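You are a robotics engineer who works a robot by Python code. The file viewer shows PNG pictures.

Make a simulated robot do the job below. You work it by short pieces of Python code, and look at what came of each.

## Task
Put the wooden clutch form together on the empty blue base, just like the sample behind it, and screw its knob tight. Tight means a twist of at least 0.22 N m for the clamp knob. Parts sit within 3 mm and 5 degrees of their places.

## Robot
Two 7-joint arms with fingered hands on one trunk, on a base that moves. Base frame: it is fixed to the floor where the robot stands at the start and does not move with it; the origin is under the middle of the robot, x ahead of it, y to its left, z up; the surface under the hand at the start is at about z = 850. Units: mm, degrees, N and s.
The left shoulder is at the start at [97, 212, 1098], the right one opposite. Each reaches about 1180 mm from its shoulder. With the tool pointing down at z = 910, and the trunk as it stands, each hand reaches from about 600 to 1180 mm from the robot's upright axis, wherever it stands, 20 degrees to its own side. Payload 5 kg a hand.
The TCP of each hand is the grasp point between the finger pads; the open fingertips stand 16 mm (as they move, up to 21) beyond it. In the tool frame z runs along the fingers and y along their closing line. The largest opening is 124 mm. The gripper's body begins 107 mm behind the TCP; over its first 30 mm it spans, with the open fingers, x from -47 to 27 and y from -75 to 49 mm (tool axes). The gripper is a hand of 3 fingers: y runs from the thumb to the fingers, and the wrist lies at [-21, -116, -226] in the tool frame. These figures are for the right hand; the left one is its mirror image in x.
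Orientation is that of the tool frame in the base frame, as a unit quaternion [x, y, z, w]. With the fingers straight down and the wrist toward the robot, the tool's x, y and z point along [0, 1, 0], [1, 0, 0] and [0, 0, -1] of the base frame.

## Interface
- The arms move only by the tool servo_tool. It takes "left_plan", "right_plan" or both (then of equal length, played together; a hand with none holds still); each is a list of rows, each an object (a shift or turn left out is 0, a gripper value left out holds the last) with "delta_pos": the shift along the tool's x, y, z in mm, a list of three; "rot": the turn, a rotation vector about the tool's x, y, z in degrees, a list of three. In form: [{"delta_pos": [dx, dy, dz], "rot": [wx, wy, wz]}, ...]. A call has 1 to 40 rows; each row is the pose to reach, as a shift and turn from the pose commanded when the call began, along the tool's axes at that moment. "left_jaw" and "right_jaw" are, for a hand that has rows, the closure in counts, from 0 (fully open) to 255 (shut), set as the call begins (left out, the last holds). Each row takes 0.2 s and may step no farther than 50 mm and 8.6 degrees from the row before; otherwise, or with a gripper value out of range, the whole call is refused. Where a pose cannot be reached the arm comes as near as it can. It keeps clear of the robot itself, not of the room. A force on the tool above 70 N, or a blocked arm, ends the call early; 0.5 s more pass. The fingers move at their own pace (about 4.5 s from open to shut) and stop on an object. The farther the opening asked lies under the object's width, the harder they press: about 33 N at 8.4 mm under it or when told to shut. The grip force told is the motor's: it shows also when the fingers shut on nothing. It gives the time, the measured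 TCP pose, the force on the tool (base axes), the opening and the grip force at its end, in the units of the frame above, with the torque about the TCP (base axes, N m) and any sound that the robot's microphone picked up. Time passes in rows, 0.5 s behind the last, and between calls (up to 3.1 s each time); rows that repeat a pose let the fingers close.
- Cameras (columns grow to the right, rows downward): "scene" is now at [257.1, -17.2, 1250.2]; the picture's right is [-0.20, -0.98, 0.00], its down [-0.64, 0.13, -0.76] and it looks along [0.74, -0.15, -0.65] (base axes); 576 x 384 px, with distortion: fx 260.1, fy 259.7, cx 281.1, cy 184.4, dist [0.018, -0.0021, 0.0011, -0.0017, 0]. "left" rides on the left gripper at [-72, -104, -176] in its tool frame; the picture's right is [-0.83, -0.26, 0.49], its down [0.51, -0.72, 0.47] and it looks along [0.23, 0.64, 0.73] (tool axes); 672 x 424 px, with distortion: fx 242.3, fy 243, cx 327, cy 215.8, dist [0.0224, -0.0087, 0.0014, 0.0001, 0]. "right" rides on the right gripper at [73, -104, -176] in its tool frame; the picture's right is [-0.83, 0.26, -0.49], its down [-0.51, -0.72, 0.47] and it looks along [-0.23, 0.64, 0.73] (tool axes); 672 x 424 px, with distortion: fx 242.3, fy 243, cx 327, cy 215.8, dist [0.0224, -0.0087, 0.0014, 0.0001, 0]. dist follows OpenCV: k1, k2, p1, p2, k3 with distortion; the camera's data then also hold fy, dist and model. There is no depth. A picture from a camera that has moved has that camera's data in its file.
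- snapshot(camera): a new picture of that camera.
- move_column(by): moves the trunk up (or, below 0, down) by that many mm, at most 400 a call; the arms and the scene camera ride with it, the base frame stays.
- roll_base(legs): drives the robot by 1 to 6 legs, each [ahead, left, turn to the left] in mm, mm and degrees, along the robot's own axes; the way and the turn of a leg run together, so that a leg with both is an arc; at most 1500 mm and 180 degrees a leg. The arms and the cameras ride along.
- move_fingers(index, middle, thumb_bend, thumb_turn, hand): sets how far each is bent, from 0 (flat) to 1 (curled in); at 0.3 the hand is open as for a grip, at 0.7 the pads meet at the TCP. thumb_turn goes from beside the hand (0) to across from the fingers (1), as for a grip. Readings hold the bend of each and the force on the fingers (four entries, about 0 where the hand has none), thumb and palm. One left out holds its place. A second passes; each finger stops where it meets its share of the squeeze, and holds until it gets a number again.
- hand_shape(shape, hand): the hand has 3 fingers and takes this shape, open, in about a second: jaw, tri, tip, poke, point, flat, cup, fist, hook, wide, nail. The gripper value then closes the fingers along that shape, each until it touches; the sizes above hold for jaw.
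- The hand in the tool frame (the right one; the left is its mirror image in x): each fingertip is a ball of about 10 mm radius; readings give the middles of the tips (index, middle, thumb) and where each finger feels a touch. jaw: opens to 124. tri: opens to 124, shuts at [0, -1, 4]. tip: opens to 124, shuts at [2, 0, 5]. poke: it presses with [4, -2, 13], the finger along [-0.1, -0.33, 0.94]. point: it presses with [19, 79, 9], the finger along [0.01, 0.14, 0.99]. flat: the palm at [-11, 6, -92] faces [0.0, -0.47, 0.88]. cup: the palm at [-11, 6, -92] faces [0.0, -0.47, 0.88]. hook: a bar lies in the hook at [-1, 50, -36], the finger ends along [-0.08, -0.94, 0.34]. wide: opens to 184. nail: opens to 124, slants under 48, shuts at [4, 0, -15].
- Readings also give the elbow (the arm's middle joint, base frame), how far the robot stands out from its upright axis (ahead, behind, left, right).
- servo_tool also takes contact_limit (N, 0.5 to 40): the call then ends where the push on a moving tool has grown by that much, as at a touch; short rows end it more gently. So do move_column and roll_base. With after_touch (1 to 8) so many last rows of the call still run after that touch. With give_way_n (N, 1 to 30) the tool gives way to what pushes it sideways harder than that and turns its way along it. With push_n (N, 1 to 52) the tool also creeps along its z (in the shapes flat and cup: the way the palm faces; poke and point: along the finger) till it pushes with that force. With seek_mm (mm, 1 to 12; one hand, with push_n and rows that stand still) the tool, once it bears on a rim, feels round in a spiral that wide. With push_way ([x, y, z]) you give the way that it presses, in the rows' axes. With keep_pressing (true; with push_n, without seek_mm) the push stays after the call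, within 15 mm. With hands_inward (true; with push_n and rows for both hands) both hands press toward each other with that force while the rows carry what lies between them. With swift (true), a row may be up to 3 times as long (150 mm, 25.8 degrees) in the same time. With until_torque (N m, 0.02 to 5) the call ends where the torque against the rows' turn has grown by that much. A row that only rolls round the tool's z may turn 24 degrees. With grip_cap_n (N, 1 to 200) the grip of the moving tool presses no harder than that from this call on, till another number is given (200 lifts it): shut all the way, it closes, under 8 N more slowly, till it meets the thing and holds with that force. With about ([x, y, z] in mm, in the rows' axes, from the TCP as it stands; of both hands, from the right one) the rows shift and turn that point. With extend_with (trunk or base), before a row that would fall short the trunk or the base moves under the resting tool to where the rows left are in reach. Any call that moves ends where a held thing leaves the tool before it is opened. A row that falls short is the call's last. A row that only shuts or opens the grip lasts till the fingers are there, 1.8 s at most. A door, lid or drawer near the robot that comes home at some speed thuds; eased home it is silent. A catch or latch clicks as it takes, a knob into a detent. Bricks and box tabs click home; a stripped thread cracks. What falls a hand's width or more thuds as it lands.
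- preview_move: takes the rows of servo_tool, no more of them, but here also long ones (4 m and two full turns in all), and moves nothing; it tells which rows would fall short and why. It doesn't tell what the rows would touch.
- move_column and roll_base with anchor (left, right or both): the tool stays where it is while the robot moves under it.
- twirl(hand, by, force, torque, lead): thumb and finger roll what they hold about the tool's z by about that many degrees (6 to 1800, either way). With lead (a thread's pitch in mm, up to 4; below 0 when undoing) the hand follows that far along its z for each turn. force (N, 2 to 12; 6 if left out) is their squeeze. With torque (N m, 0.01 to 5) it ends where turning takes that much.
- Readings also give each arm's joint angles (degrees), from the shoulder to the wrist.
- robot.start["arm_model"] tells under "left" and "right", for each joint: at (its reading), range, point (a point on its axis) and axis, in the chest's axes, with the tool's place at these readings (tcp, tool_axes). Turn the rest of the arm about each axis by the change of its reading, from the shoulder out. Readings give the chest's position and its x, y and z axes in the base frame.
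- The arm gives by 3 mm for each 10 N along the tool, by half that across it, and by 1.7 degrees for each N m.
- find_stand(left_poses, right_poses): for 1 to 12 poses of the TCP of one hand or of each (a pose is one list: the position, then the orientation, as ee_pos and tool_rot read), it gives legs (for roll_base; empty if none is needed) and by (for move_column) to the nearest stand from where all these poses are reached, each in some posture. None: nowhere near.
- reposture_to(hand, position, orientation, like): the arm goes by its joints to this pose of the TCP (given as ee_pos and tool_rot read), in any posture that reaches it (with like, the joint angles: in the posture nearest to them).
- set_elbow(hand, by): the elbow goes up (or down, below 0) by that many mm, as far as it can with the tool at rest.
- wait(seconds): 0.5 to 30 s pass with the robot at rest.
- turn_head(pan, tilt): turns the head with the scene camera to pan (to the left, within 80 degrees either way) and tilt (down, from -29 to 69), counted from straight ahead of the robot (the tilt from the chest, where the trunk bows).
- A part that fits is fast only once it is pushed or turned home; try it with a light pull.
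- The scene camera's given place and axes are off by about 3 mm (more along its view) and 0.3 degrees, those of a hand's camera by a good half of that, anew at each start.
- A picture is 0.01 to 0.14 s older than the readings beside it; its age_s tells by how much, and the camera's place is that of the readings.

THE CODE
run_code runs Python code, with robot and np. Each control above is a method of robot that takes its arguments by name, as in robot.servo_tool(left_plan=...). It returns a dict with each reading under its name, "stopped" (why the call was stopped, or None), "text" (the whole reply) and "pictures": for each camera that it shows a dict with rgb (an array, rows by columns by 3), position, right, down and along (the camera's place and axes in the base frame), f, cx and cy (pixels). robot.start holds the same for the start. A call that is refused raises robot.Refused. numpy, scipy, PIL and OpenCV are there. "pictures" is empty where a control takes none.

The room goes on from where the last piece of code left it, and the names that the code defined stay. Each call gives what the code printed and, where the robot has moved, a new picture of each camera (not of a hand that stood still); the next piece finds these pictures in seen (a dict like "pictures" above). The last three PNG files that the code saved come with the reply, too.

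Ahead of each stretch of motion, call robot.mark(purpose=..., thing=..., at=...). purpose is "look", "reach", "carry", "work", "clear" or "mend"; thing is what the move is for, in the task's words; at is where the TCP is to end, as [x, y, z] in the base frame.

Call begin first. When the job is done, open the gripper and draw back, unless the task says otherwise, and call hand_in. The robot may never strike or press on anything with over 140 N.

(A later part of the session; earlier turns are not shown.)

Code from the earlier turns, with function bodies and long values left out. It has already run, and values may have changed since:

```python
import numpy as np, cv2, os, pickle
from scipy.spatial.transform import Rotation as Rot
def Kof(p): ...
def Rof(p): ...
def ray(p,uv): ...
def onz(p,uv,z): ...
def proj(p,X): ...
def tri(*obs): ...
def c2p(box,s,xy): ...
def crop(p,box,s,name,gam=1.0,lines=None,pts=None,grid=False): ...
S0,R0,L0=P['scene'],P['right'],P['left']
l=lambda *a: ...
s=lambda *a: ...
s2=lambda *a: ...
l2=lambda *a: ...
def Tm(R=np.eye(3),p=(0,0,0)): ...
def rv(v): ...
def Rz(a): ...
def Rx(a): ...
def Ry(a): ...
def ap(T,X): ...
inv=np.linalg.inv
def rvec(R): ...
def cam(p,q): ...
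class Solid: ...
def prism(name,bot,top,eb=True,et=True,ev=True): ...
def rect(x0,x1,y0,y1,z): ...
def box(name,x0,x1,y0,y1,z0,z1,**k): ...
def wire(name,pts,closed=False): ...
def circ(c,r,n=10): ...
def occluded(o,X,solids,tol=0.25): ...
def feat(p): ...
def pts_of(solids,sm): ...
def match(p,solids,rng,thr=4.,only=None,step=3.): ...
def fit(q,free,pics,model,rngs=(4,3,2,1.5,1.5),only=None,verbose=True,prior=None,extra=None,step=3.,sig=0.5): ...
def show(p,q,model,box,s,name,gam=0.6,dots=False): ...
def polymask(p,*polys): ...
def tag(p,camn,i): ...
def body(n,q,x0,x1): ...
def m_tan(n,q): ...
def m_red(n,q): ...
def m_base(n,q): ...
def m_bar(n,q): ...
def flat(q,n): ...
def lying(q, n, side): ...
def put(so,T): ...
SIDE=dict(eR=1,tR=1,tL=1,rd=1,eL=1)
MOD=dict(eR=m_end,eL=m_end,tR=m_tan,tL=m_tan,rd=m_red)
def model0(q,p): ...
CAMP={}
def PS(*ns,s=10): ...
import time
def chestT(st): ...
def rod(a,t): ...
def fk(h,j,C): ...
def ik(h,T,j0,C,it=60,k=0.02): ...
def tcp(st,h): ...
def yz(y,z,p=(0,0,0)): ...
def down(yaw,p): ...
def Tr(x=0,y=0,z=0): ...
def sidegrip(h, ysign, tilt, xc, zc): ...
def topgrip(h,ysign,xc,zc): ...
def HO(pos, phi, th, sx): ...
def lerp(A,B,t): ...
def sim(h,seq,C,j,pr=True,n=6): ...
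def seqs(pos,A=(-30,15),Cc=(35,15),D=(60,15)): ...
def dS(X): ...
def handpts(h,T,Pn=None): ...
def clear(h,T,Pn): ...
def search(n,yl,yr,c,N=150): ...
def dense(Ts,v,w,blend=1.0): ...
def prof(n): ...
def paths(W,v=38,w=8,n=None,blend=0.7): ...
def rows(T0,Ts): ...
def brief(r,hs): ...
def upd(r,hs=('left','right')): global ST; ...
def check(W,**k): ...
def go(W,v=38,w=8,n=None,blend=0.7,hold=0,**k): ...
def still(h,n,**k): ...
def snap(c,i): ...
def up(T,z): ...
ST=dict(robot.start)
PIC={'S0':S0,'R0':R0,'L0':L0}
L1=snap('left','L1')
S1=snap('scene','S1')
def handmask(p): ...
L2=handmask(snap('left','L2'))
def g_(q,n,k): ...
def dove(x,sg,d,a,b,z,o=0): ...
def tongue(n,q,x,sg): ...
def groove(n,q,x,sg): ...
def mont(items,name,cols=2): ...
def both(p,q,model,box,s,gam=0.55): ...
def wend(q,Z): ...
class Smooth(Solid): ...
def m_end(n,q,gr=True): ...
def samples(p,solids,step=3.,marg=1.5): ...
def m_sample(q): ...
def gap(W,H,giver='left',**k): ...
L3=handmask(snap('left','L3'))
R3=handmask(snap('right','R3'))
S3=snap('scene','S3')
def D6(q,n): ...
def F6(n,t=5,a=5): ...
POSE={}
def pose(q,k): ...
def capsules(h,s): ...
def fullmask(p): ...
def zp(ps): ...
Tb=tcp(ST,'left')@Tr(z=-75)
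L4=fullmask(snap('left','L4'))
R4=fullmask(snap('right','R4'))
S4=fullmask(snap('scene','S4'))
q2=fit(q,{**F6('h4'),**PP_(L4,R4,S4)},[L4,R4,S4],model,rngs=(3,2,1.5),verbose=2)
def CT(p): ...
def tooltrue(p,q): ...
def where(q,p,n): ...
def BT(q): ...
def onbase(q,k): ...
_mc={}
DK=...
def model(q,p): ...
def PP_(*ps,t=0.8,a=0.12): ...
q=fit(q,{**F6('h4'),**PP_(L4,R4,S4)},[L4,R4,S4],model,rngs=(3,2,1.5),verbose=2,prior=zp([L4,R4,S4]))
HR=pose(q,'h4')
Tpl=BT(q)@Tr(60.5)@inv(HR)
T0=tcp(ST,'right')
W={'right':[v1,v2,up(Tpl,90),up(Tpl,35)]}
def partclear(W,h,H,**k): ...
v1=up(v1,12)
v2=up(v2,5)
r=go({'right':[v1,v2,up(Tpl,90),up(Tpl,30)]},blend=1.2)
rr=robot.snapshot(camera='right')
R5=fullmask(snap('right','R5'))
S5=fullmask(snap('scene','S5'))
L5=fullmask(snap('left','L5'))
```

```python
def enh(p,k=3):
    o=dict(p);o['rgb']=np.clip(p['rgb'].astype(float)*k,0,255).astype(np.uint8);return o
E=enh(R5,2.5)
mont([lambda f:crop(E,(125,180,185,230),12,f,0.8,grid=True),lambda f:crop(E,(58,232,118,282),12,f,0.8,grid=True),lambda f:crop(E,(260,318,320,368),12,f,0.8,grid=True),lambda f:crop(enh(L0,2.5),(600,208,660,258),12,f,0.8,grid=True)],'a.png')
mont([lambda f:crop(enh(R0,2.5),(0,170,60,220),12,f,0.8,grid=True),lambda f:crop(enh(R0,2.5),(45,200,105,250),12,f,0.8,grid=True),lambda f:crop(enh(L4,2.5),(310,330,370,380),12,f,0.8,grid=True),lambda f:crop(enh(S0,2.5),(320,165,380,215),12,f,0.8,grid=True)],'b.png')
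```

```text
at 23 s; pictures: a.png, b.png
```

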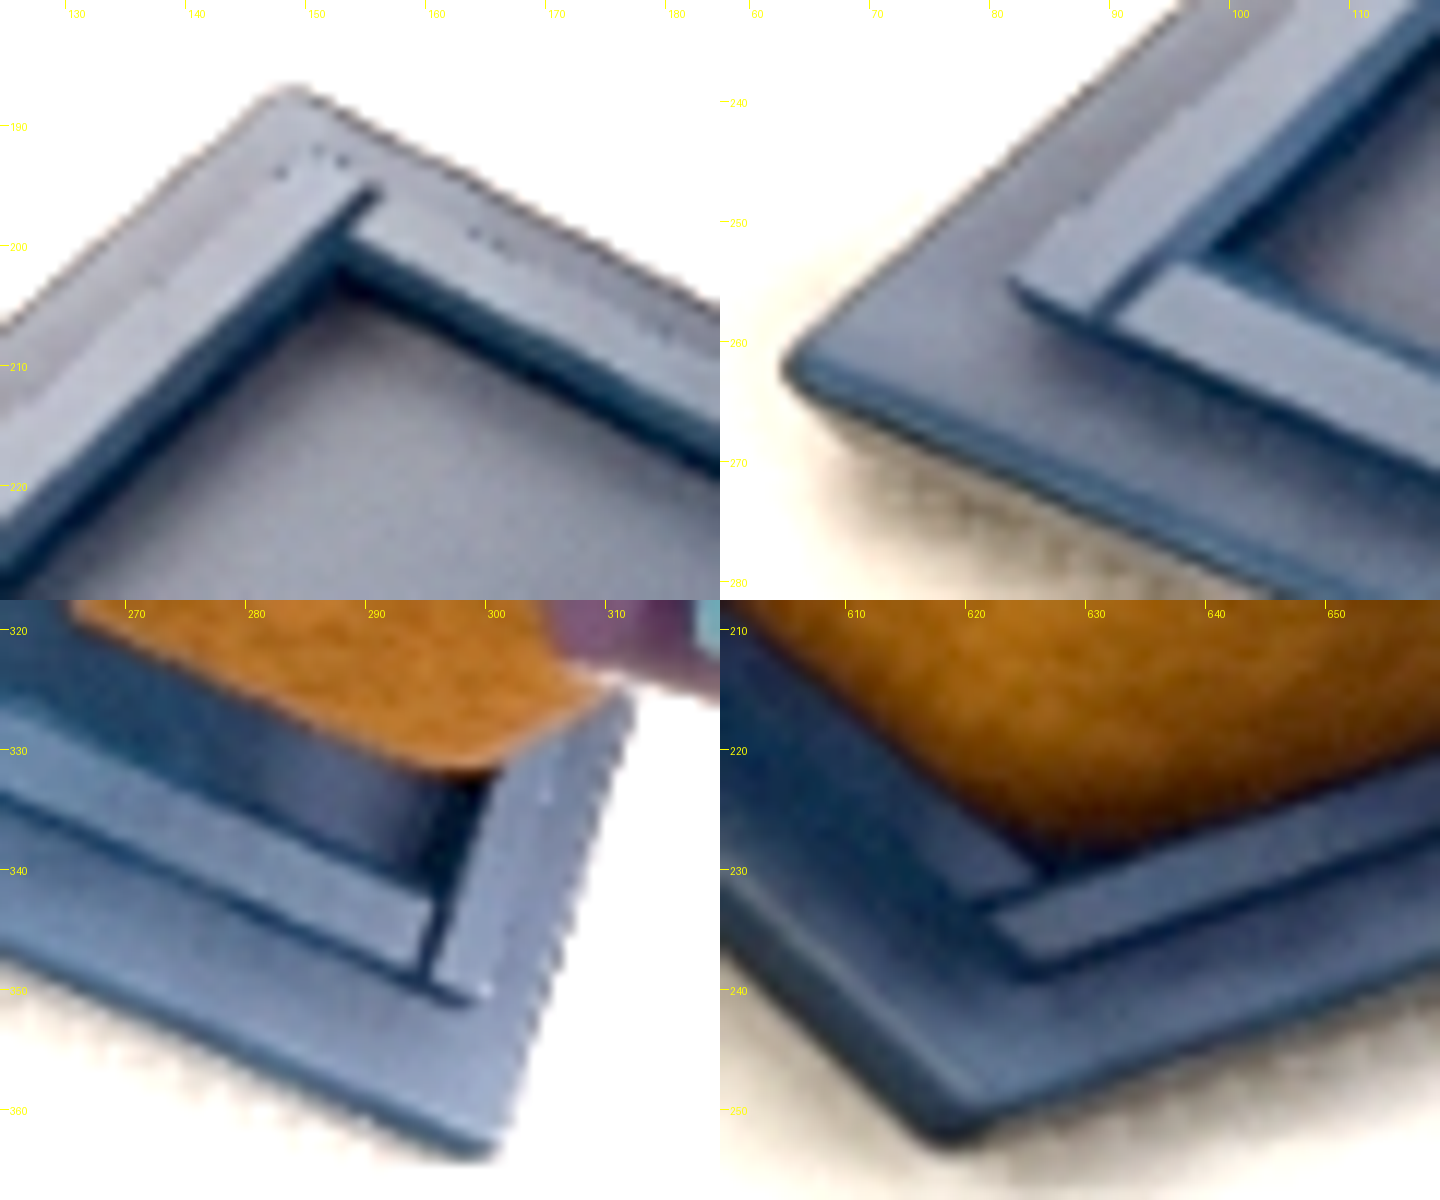

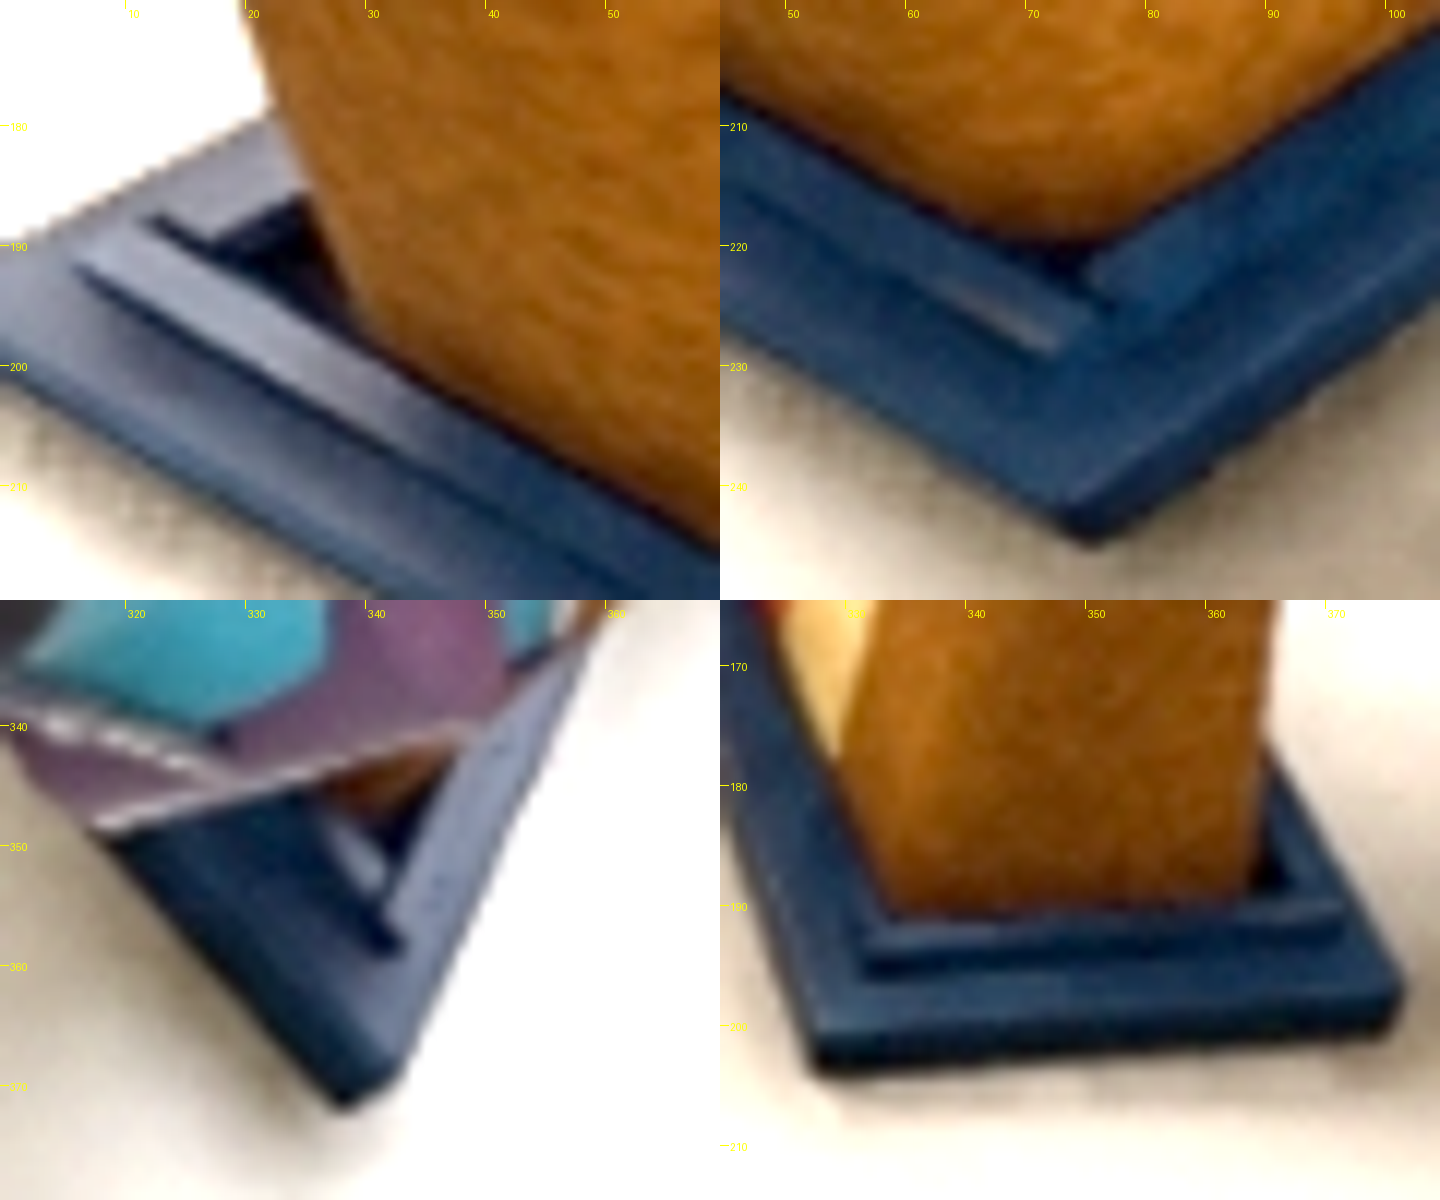

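```python
src6=r'''
def m_base(n,q):
    L,W,h=q['bL']/2,q['bW']/2,q['bh'];l,w,r,k,c=q['pL']/2,q['pW']/2,q['rw'],q['rh'],q['rc']
    o=[box(n+'_slab',-L,L,-W,W,0.6,h-0.6)]
    pr=[(0,0),(0,k-c),(c,k),(r,k),(r,0)]
    for s in(1,-1):
        o.append(prism(n+'_rim',[(-l,s*(w+a),h+b) for a,b in pr],[(l,s*(w+a),h+b) for a,b in pr],False,False,False));o[-1].E=[(2,7),(3,8),(0,5)]
        o.append(prism(n+'_rim',[(s*(l+a),-w-r,h+b) for a,b in pr],[(s*(l+a),w+r,h+b) for a,b in pr],False,False,False));o[-1].E=[(2,7),(3,8),(0,5),(2,3),(7,8)]
    return o
'''
open('lib6.py','w').write(src6);exec(src6)
DK.append('rc');q['rc']=2
X=ap(inv(flat(q,'B')),onz(cam(R5,q),[(82,253.5),(88.5,257.5),(155,194.2),(151,191.7),(90.3,257.8),(96,252.7),(295.5,342.7),(294.3,348.3),(296,348),(301.5,350.5)],867));print(X)
MN={}
for h,ps in dict(right=[R3,R4,R5],left=[L1,L2,L3,L4]).items():
    Ms=[inv(p['TR' if h=='right' else 'TL'])@CT(p) for p in ps]+[inv(tcp(robot.start,h))@CT(R0 if h=='right' else L0)]
    MN[h]=inv(Tm(Rot.from_matrix([m[:3,:3] for m in Ms]).mean().as_matrix(),[72.5 if h=='right' else -72.4,-104.3,-176.1]))
def tooltrue(p,q):
    if '_CT' not in p: p['_CT']=CT(p)
    c=[q.get(p['id']+'_p%d'%i,0.) for i in range(6)];return p['_CT']@Tm(rv(c[3:]),c[:3])@MN[p['cam']]
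q.update(pL=224,pW=73,rw=8,rh=6,bh=12,bL=259,bW=109)
q=fit(q,{**F6('h4'),**PP_(R5),**PS('B',s=1)},[R4,S4,R5,S5],model,rngs=(3,2),verbose=0)
ALL=[S1,R0,L0,L1,L2,L3,R3,S3,L4,R4,S4,R5,S5,L5]
fr={**CAMP,**PS('S','B','br',*SIDE),'zt':5,**F6('h3'),**F6('h4'),**PP_(*ALL),**{k:2 for k in 'H tb tt bL bW bh pL pW rw rh rc w0 w1 w2 w3 r0 r1 e_ga e_gw gd gz'.split()}}
t=time.time();q2=fit(q,fr,ALL,model,rngs=(1.5,1.2),prior=zp(ALL),verbose=2,step=4);print(time.time()-t)
show(enh(R5,2),q2,model,(50,170,370,380),4.5,'a.png')
P_=inv(BT(q2))@where(q2,R5,'eL');print(P_[:3,3],rvec(P_))
```

```text
[[-122.16  -41.91   17.92]
 [-115.58  -42.81   17.92]
 [-116.55   46.38   17.92]
 [-121.6    46.84   17.92]
 [-114.28  -42.43   17.92]
 [-114.1   -36.43   17.92]
 [ 111.63  -37.58   17.92]
 [ 112.38  -43.44   17.92]
 [ 114.3   -42.44   17.92]
 [ 121.89  -42.47   17.92]]
S1 n=736 med=0.16 | R0 n=972 med=0.16 | L0 n=655 med=0.14 | L1 n=520 med=0.15 | L2 n=449 med=0.13 | L3 n=254 med=0.17 | R3 n=490 med=0.14 | S3 n=679 med=0.17 | L4 n=182 med=0.16 | R4 n=604 med=0.14 | S4 n=731 med=0.15 | R5 n=548 med=0.15 | S5 n=722 med=0.17 | L5 n=283 med=0.18
scene_c0=3.65(0.78), scene_c1=-2.39(0.90), scene_c2=-1.34(1.36), scene_c3=-0.24(0.07), scene_c4=0.06(0.08), scene_c5=-0.08(0.07), left_c0=1.57(0.54), left_c1=0.44(0.67), left_c2=-2.22(0.81), left_c3=-0.02(0.05), left_c4=0.05(0.06), left_c5=0.17(0.07), right_c0=0.27(0.81), right_c1=-2.24(0.70), right_c2=-3.97(0.70), right_c3=-0.10(0.07), right_c4=-0.01(0.08), right_c5=0.08(0.07), scene_f=0.04(0.20), left_f=-0.02(0.12), right_f=-0.14(0.11), S_x=744.83(0.60), S_y=-265.05(0.62), S_a=-5.36(0.07), B_x=767.13(0.80), B_y=-645.17(0.74), B_a=-94.70(0.09), br_x=954.06(0.78), br_y=322.27(0.82), br_a=77.80(0.15), eR_x=561.69(0.67), eR_y=-390.01(0.65), eR_a=-23.29(0.17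), tR_x=698.23(0.70), tR_y=-489.32(0.68), tR_a=170.12(0.15), tL_x=785.13(0.58), tL_y=-19.05(0.63), tL_a=139.27(0.10), rd_x=706.77(0.64), rd_y=205.34(0.66), rd_a=-18.11(0.11), eL_x=860.95(0.75), eL_y=382.60(0.77), eL_a=-157.84(0.14), zt=850.72(0.68), h3_t0=0.29(0.68), h3_t1=-0.02(0.59), h3_t2=-0.24(0.64), h3_r0=0.04(0.15), h3_r1=0.24(0.13), h3_r2=0.05(0.19), h4_t0=0.28(0.75), h4_t1=-0.44(0.74), h4_t2=-0.79(0.78), h4_r0=0.60(0.12), h4_r1=-0.03(0.11), h4_r2=0.42(0.19), S1_p0=0.19(0.54), S1_p1=0.05(0.58), S1_p2=-0.10(0.44), S1_p3=0.00(0.07), S1_p4=-0.01(0.07), S1_p5=-0.01(0.06), R0_p0=-0.15(0.53), R0_p1=0.11(0.55), R0_p2=-0.49(0.50), R0_p3=-0.02(0.07), R0_p4=0.07(0.07), R0_p5=0.04(0.07), L0_p0=0.91(0.63), L0_p1=0.60(0.54), L0_p2=0.10(0.56), L0_p3=0.02(0.07), L0_p4=-0.01(0.07), L0_p5=0.06(0.06), L1_p0=-0.09(0.55), L1_p1=0.16(0.50), L1_p2=-1.13(0.44), L1_p3=-0.09(0.06), L1_p4=-0.06(0.07), L1_p5=-0.10(0.06), L2_p0=0.34(0.53), L2_p1=0.22(0.50), L2_p2=0.44(0.42), L2_p3=0.03(0.06), L2_p4=-0.05(0.07), L2_p5=0.02(0.06), L3_p0=0.42(0.59), L3_p1=-0.66(0.47), L3_p2=-0.20(0.52), L3_p3=-0.06(0.07), L3_p4=0.05(0.07), L3_p5=0.08(0.08), R3_p0=0.35(0.54), R3_p1=-0.03(0.56), R3_p2=0.54(0.52), R3_p3=0.01(0.07), R3_p4=-0.04(0.07), R3_p5=0.04(0.07), S3_p0=-0.04(0.55), S3_p1=-0.12(0.60), S3_p2=0.10(0.45), S3_p3=-0.02(0.07), S3_p4=0.01(0.07), S3_p5=-0.01(0.06), L4_p0=-0.34(0.59), L4_p1=-0.03(0.52), L4_p2=0.59(0.57), L4_p3=-0.01(0.07), L4_p4=-0.02(0.07), L4_p5=-0.04(0.08), R4_p0=-0.28(0.52), R4_p1=-0.64(0.54), R4_p2=-0.49(0.49), R4_p3=-0.02(0.07), R4_p4=-0.06(0.07), R4_p5=0.06(0.07), S4_p0=0.11(0.54), S4_p1=0.13(0.58), S4_p2=-0.09(0.45), S4_p3=0.01(0.07), S4_p4=-0.00(0.07), S4_p5=0.00(0.06), R5_p0=0.13(0.59), R5_p1=0.12(0.61), R5_p2=0.24(0.53), R5_p3=-0.01(0.09), R5_p4=0.02(0.09), R5_p5=-0.10(0.08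), S5_p0=-0.00(0.54), S5_p1=-0.23(0.59), S5_p2=0.07(0.45), S5_p3=-0.02(0.07), S5_p4=0.01(0.07), S5_p5=0.00(0.06), L5_p0=-0.92(0.57), L5_p1=-0.21(0.53), L5_p2=0.08(0.56), L5_p3=0.11(0.07), L5_p4=0.11(0.07), L5_p5=0.03(0.08), H=125.57(0.14), tb=69.79(0.11), tt=47.67(0.09), bL=258.98(0.26), bW=109.38(0.14), bh=14.43(0.13), pL=223.55(0.34), pW=73.05(0.26), rw=7.38(0.14), rh=8.87(0.15), rc=1.27(0.13), w0=49.44(0.37), w1=47.04(0.27), w2=41.83(0.24), w3=31.34(0.34), r0=15.27(0.71), r1=15.13(0.64), e_ga=10.05(0.15), e_gw=19.01(0.79), gd=10.54(0.20), gz=30.74(0.40)
17.864010334014893
[61.48  2.52 26.74] [0.14 0.06 0.75]
at 23 s; pictures: a.png
```

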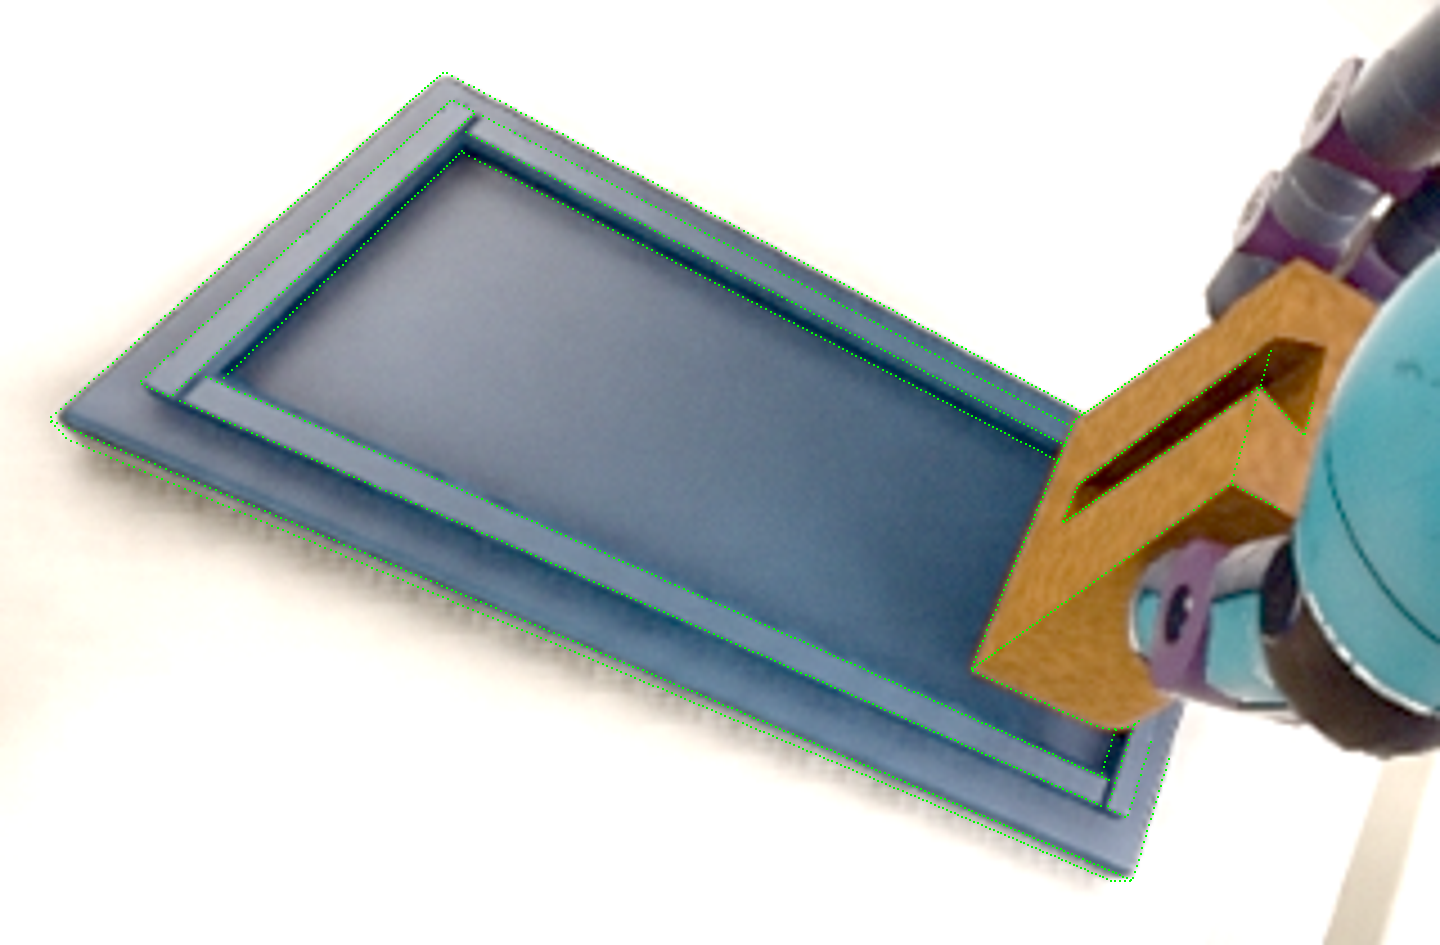

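```python
q=dict(q2);HR=pose(q,'h4')
TT=tooltrue(R5,q)   # true tool pose now
def rel(h,TT,Ts,hold=0,**k):
    return upd(robot.servo_tool(**{h+'_plan':rows(TT,list(Ts)+[Ts[-1]]*hold)},**k),[h])
tg=lambda z,x=60.4:BT(q)@Tr(x,0,z)@inv(HR)
robot.mark(purpose='carry',thing='brown end block to the right end of the base',at=tg(0)[:3,3].round().tolist())
r=rel('right',TT,[lerp(TT,tg(18),0.5)]+[tg(z) for z in(18,14,10.5,7.5,5,3,1.5,0,-1,-1.7)],hold=2,contact_limit=5)
print(tg(0)[:3,3])
R6=fullmask(snap('right','R6'));S6=fullmask(snap('scene','S6'))
POSE['h6']=HR.copy()
for p in(R6,S6): p['where']={'eL':('R6','h6')}
q2=fit(q,{**F6('h6',0.5,0.5),**PP_(R6),**PP_(S6,t=.2,a=.02)},[R6,S6],model,rngs=(2.5,1.5,1.2),verbose=2)
def relp(q,p,n):
    P_=inv(BT(q))@where(q,p,n);print(n,'on base',P_[:3,3],Rot.from_matrix(P_[:3,:3]).as_euler('ZYX',degrees=True)[::-1],'top',ap(P_,(0,0,q['H'])));return P_
relp(q2,R6,'eL')
show(enh(R6,2),q2,model,(30,140,380,380),4,'a.png')
```

```text
t=25.8 stopped=None ["right joints allow a turn about the tool's z of: [160.0, -80.0]"]
  right ee_pos=[759.4, -717.1, 964.1] tool_rot=[0.74, 0.673, -0.002, -0.006] wrist_force=[0.9, 0.1, 1.6] mean force=[0.37, -0.23, 1.17] wrist_torque=[-0.01, -0.02, 0.02] grip_width=42.9 gripper_force=32.6 bend=[0.54, 0.55, 0.57, 1.0] finger forces=[20.7, 11.6, 0.0, 0.1, 32.3, 0.1] fingertips=[[9.7, 34.4, 5.8], [-15.8, 34.6, 4.8], [-0.3, -33.0, 4.1]] touch=[[8.7, 29.0, 5.3], [-13.2, 26.8, 5.7], [1.0, -26.4, 3.7]] joint angles=[5.9, 108.8, 21.0, 78.3, 107.6, -47.5, 1.3] elbow=[208.6, -660.8, 1225.9]
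[ 761.52 -717.78  962.74]
R6 n=768 med=0.14 | S6 n=913 med=0.17
h6_t0=-0.13(0.14), h6_t1=-0.08(0.23), h6_t2=0.22(0.36), h6_r0=-0.03(0.17), h6_r1=-0.28(0.10), h6_r2=0.12(0.21), R6_p0=-0.18(0.44), R6_p1=0.99(0.36), R6_p2=0.20(0.21), R6_p3=0.02(0.06), R6_p4=0.04(0.08), R6_p5=-0.12(0.04), S6_p0=0.05(0.15), S6_p1=-0.00(0.15), S6_p2=0.06(0.14), S6_p3=-0.00(0.01), S6_p4=0.00(0.01), S6_p5=-0.00(0.01)
eL on base [59.75 -0.92  0.5 ] [ 0.1  -0.1  -0.07] top [ 59.52  -1.14 126.07]
at 26 s; pictures: scene, right, a.png
```

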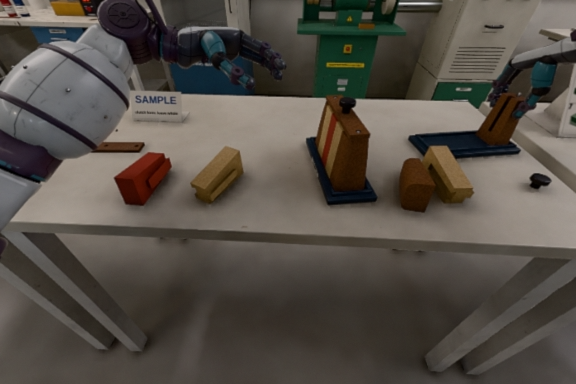

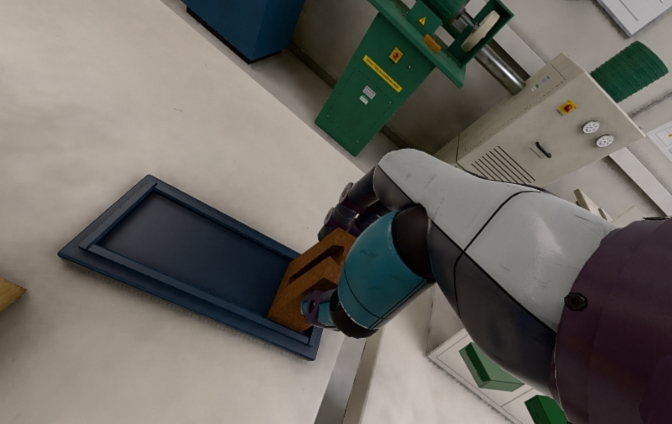

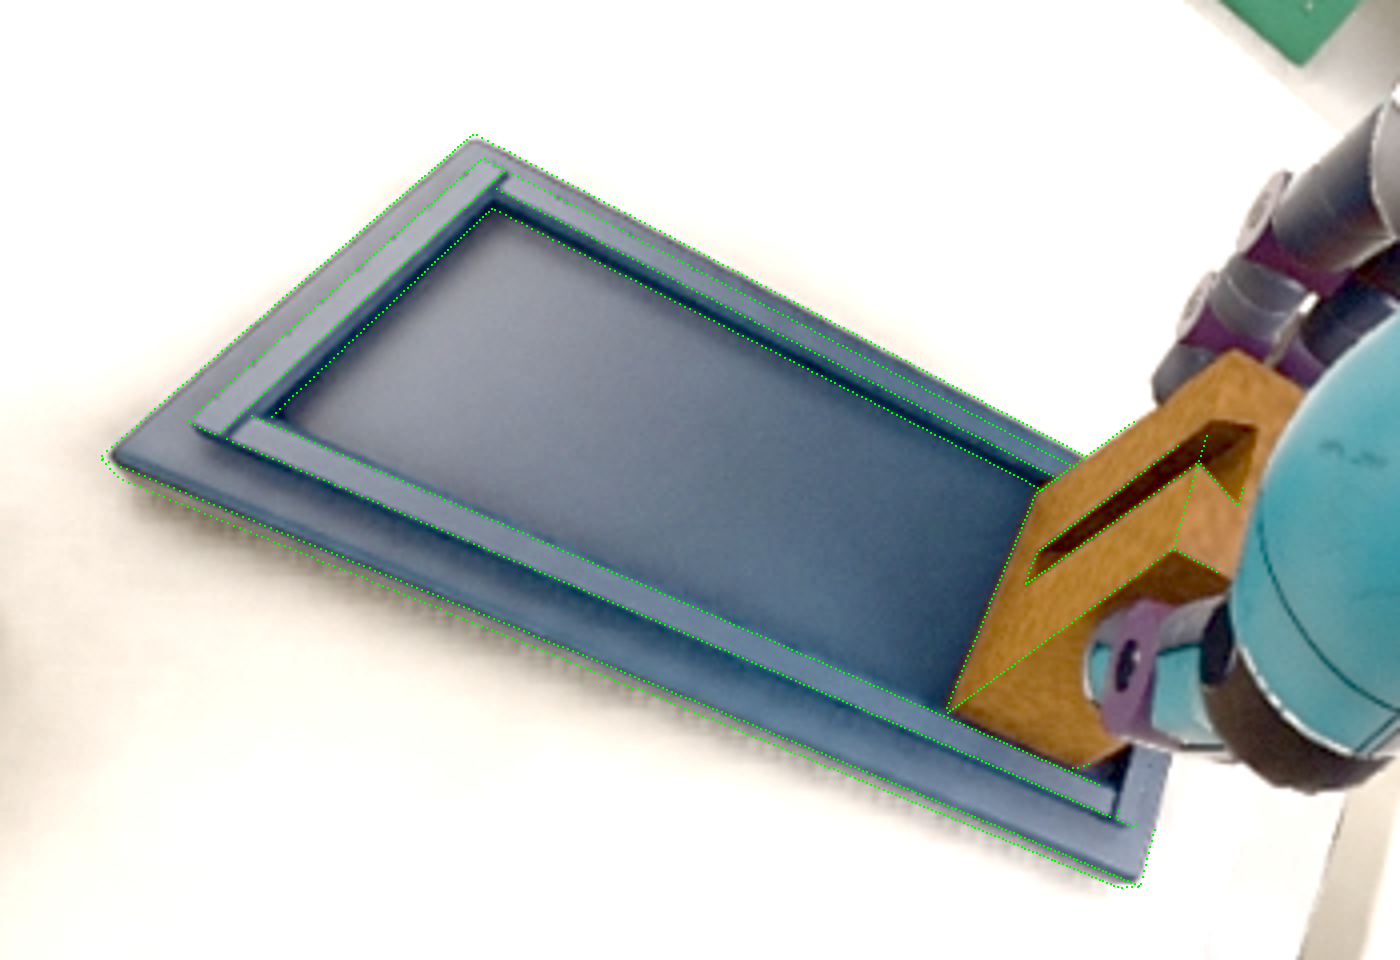

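```python
q=dict(q2)
G=lying(q,'tL',1)@sidegrip('left',1,0,9,62)@Tr(z=1.5);hov=G@Tr(z=-75)
Tu=up(tcp(ST,'right'),110)
W={'left':[hov@Tr(z=-70),hov],'right':[Tu]}
check(W)
robot.mark(purpose='clear',thing='brown end block',at=Tu[:3,3].round().tolist())
r=still('right',1,right_jaw=100)
robot.mark(purpose='reach',thing='left tan block',at=G[:3,3].round().tolist())
if r['right_grip_width']>65: r=go(W,left_jaw=90)
R7=fullmask(snap('right','R7'));S7=fullmask(snap('scene','S7'));L7=fullmask(snap('left','L7'))
WH={'eL':'@e7'};q.update({'@e7_x':59.75,'@e7_y':-0.9,'@e7_a':0})
for p in(R7,S7,L7): p['where']=dict(WH)
q2=fit(q,{**PS('@e7','tL',s=2),**PP_(R7,L7),**PP_(S7,t=.2,a=.02)},[R7,S7,L7],model,rngs=(2.5,1.5,1.2),verbose=2)
show(enh(R7,1.5),q2,model,(80,160,400,400),4,'a.png');show(L7,q2,model,(200,130,520,400),4,'b.png')
```

```text
rows 17 every row is in reach
left fingertips at the last pose, as now bent (base frame): [[688.0, -8.0, 953.0], [705.0, -24.0, 955.0], [758.0, 61.0, 956.0]]
right fingertips at the last pose, as now bent (base frame): [[794.0, -712.0, 1067.0], [792.0, -736.0, 1067.0], [726.0, -714.0, 1069.0]]
  left err 0.0 margin 12 sample 99 table 47 [113.  29. -59.  87. 112. -98. -70.] [ 525.  414. 1019.]
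  right err 0.0 margin 37 sample 342 table 151 [  5. 110.  34.  73. 106. -61.   0.] [ 212. -655. 1238.]
t=27.5 stopped=None ["right joints allow a turn about the tool's z of: [160.0, -80.0]"]
  right ee_pos=[759.1, -718.2, 962.3] tool_rot=[0.74, 0.673, -0.002, -0.006] wrist_force=[0.3, -0.9, -0.7] mean force=[0.6, -0.07, 1.16] wrist_torque=[-0.01, -0.02, -0.03] grip_width=75.4 gripper_force=0.1 bend=[0.46, 0.46, 0.46, 0.99] finger forces=[0.1, 0.1, 0.0, 0.0, 0.0, 0.0] fingertips=[[9.5, 46.7, 5.4], [-15.7, 46.7, 4.9], [0.6, -48.6, 3.6]] joint angles=[5.8, 108.8, 21.0, 78.3, 107.5, -47.4, 1.3] elbow=[208.6, -660.8, 1225.9]
t=31.4 stopped=None ["left joints allow a turn about the tool's z of: [110.0, -230.0]", "right joints allow a turn about the tool's z of: [150.0, -70.0]"]
  left ee_pos=[725.2, 22.5, 960.1] tool_rot=[0.937, -0.346, 0.041, 0.013] wrist_force=[0.4, 0.8, -0.7] wrist_torque=[-0.02, 0.01, 0.01] grip_width=78.4 gripper_force=0.1 bend=[0.44, 0.44, 0.45, 0.99] finger forces=[0.0, 0.0, 0.0, 0.1, 0.1, 0.1] fingertips=[[-8.0, 49.3, 4.5], [16.9, 48.5, 4.6], [0.2, -50.0, 3.3]] joint angles=[110.2, 26.8, -55.0, 86.8, 108.7, -100.9, -68.6] elbow=[524.5, 403.6, 1001.9]
  right ee_pos=[760.2, -715.7, 1074.7] tool_rot=[0.74, 0.673, -0.002, -0.006] wrist_force=[0.4, -0.3, -1.1] wrist_torque=[0.01, -0.02, 0.02] grip_width=75.3 gripper_force=0.1 bend=[0.46, 0.46, 0.46, 0.99] finger forces=[0.1, 0.0, 0.1, 0.0, 0.0, 0.0] fingertips=[[9.5, 46.7, 5.4], [-15.7, 46.7, 4.9], [0.6, -48.6, 3.6]] joint angles=[10.9, 113.4, 22.9, 73.5, 112.3, -56.2, -1.2] elbow=[208.6, -644.3, 1266.8]
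R7 n=715 med=0.17 | S7 n=950 med=0.16 | L7 n=9 med=0.60
@e7_x=60.56(0.18), @e7_y=-0.70(0.20), @e7_a=-0.68(0.37), tL_x=785.31(0.50), tL_y=-18.70(0.46), tL_a=139.59(0.37), R7_p0=0.53(0.46), R7_p1=-0.66(0.38), R7_p2=0.15(0.29), R7_p3=-0.02(0.05), R7_p4=0.13(0.06), R7_p5=-0.08(0.04), L7_p0=-0.08(0.70), L7_p1=0.09(0.71), L7_p2=0.01(0.78), L7_p3=-0.01(0.11), L7_p4=-0.01(0.11), L7_p5=0.01(0.12), S7_p0=0.05(0.15), S7_p1=0.04(0.15), S7_p2=0.10(0.15), S7_p3=-0.01(0.01), S7_p4=0.00(0.01), S7_p5=0.01(0.01)
at 31 s; pictures: scene, right, left, a.png, b.png
```

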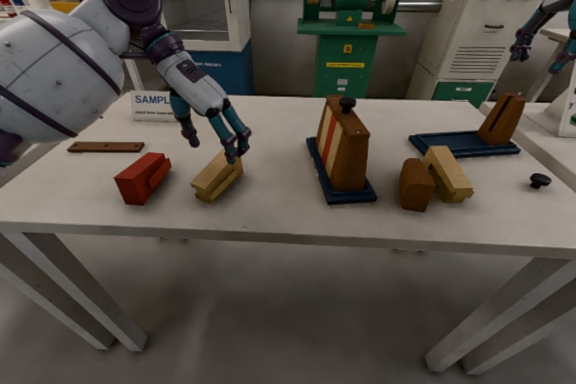

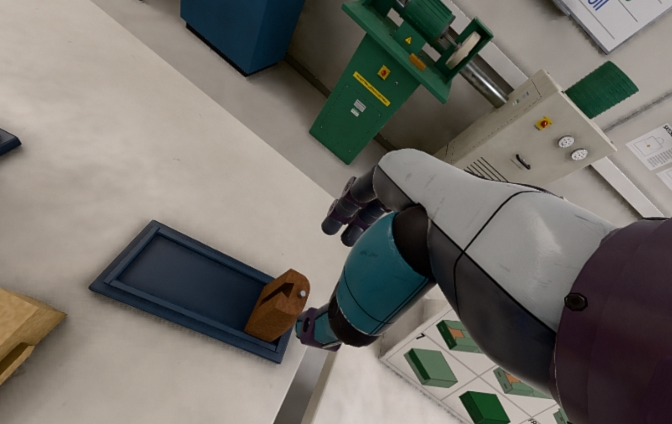

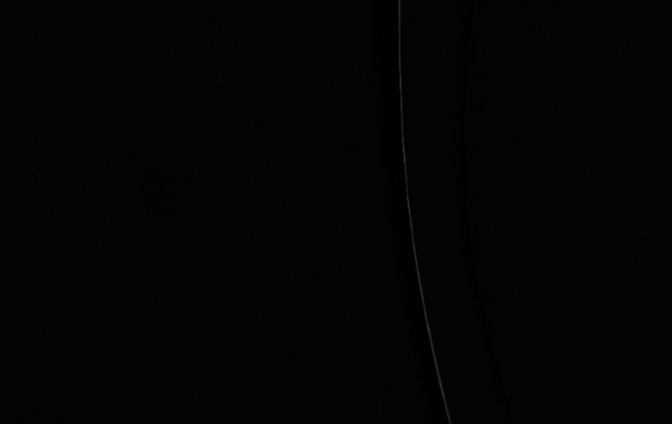

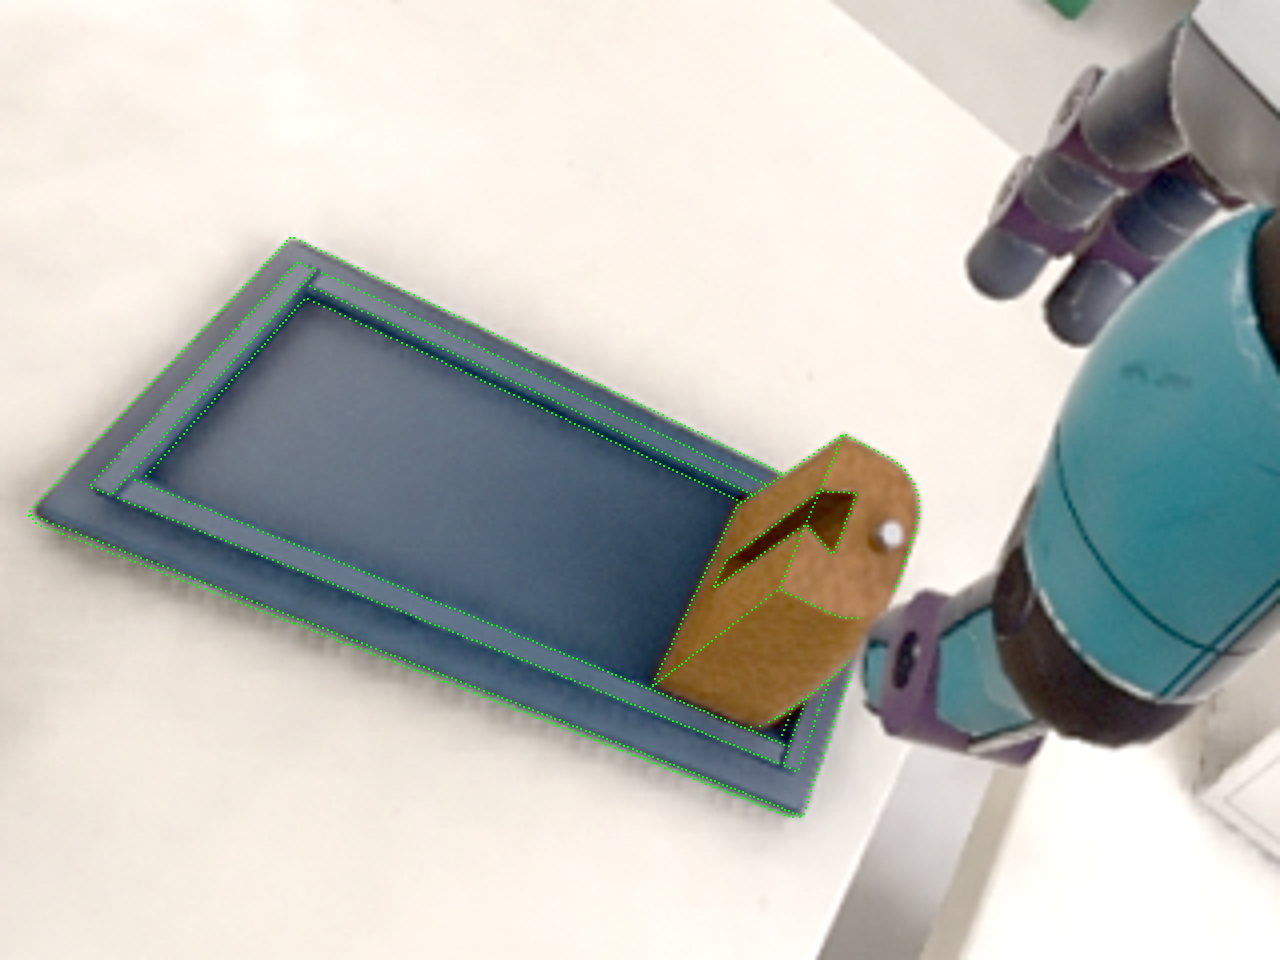

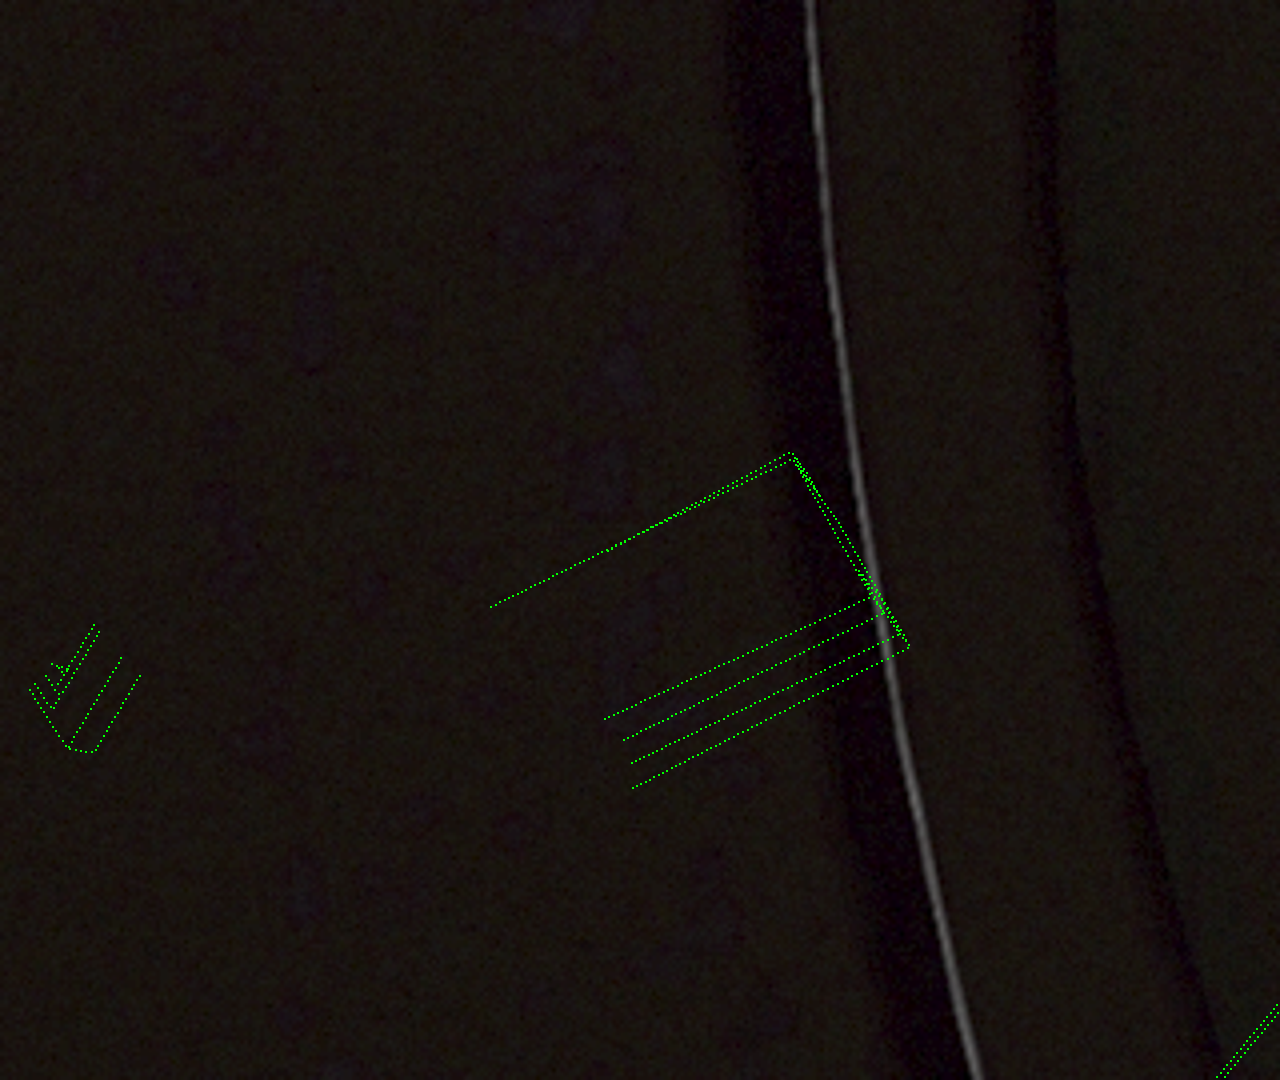

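```python
q=dict(q2);q.update(tL_x=785.15,tL_y=-19.0,tL_a=139.3)
def camgap(h,T,Pn):
    c=ap(T,(73 if h=='right' else -73,-104,-176));a=Pn[5];d=Pn[4]-a;d/=np.linalg.norm(d);s=(c-a)@d
    return np.linalg.norm(c-a-s*d)-np.interp(s,[-100,0,40,70,110,170,260,300],[0,40,45,70,88,92,70,50])
T,Pn,_=fk('left',ST['left_joint angles'],chestT(ST));print(camgap('left',T,Pn))
G=lying(q,'tL',1)@sidegrip('left',1,0,9,62)@Tr(z=1.2)
robot.mark(purpose='reach',thing='left tan block',at=G[:3,3].round().tolist())
r=go({'left':[G]},v=22)
if r['stopped'] is None and np.linalg.norm(r['left_wrist_force'])<4:
    r=still('left',1,left_jaw=255)
L8=fullmask(snap('left','L8'));S8=fullmask(snap('scene','S8'))
for p in(L8,S8): p['where']=dict(WH)
show(S8,q,model,(110,80,290,220),7,'b.png')
```

```text
-52.76410526622617
t=33.0 stopped=None ["left joints allow a turn about the tool's z of: [110.0, -250.0]"]
  left ee_pos=[726.6, 18.4, 882.9] tool_rot=[0.936, -0.349, 0.04, 0.017] wrist_force=[-0.1, 0.1, -0.3] wrist_torque=[0.0, 0.01, -0.01] grip_width=78.4 gripper_force=0.1 bend=[0.44, 0.44, 0.45, 0.99] finger forces=[0.0, 0.0, 0.0, 0.0, 0.0, 0.1] fingertips=[[-8.0, 49.3, 4.5], [16.9, 48.5, 4.6], [0.2, -50.0, 3.3]] joint angles=[105.0, 27.5, -56.8, 87.2, 105.4, -97.4, -72.9] elbow=[514.8, 405.5, 961.3]
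t=35.3 stopped=None ["left joints allow a turn about the tool's z of: [110.0, -250.0]"]
  left ee_pos=[726.6, 18.5, 882.7] tool_rot=[0.936, -0.349, 0.04, 0.017] wrist_force=[-0.9, 0.2, -0.1] mean force=[-0.07, -0.05, 0.1] wrist_torque=[-0.03, 0.01, -0.02] grip_width=38.8 gripper_force=33.4 bend=[0.58, 0.58, 0.57, 1.0] finger forces=[20.6, 11.4, 0.1, 0.0, 36.4, 0.0] fingertips=[[-8.2, 28.6, 4.6], [15.6, 28.8, 4.8], [-1.0, -29.2, 2.7]] touch=[[-8.4, 22.2, 5.3], [16.6, 22.3, 4.0], [-1.2, -26.7, -4.1]] joint angles=[105.0, 27.5, -56.8, 87.1, 105.4, -97.4, -72.9] elbow=[514.8, 405.5, 961.3]
at 35 s; pictures: scene, left, b.png
```

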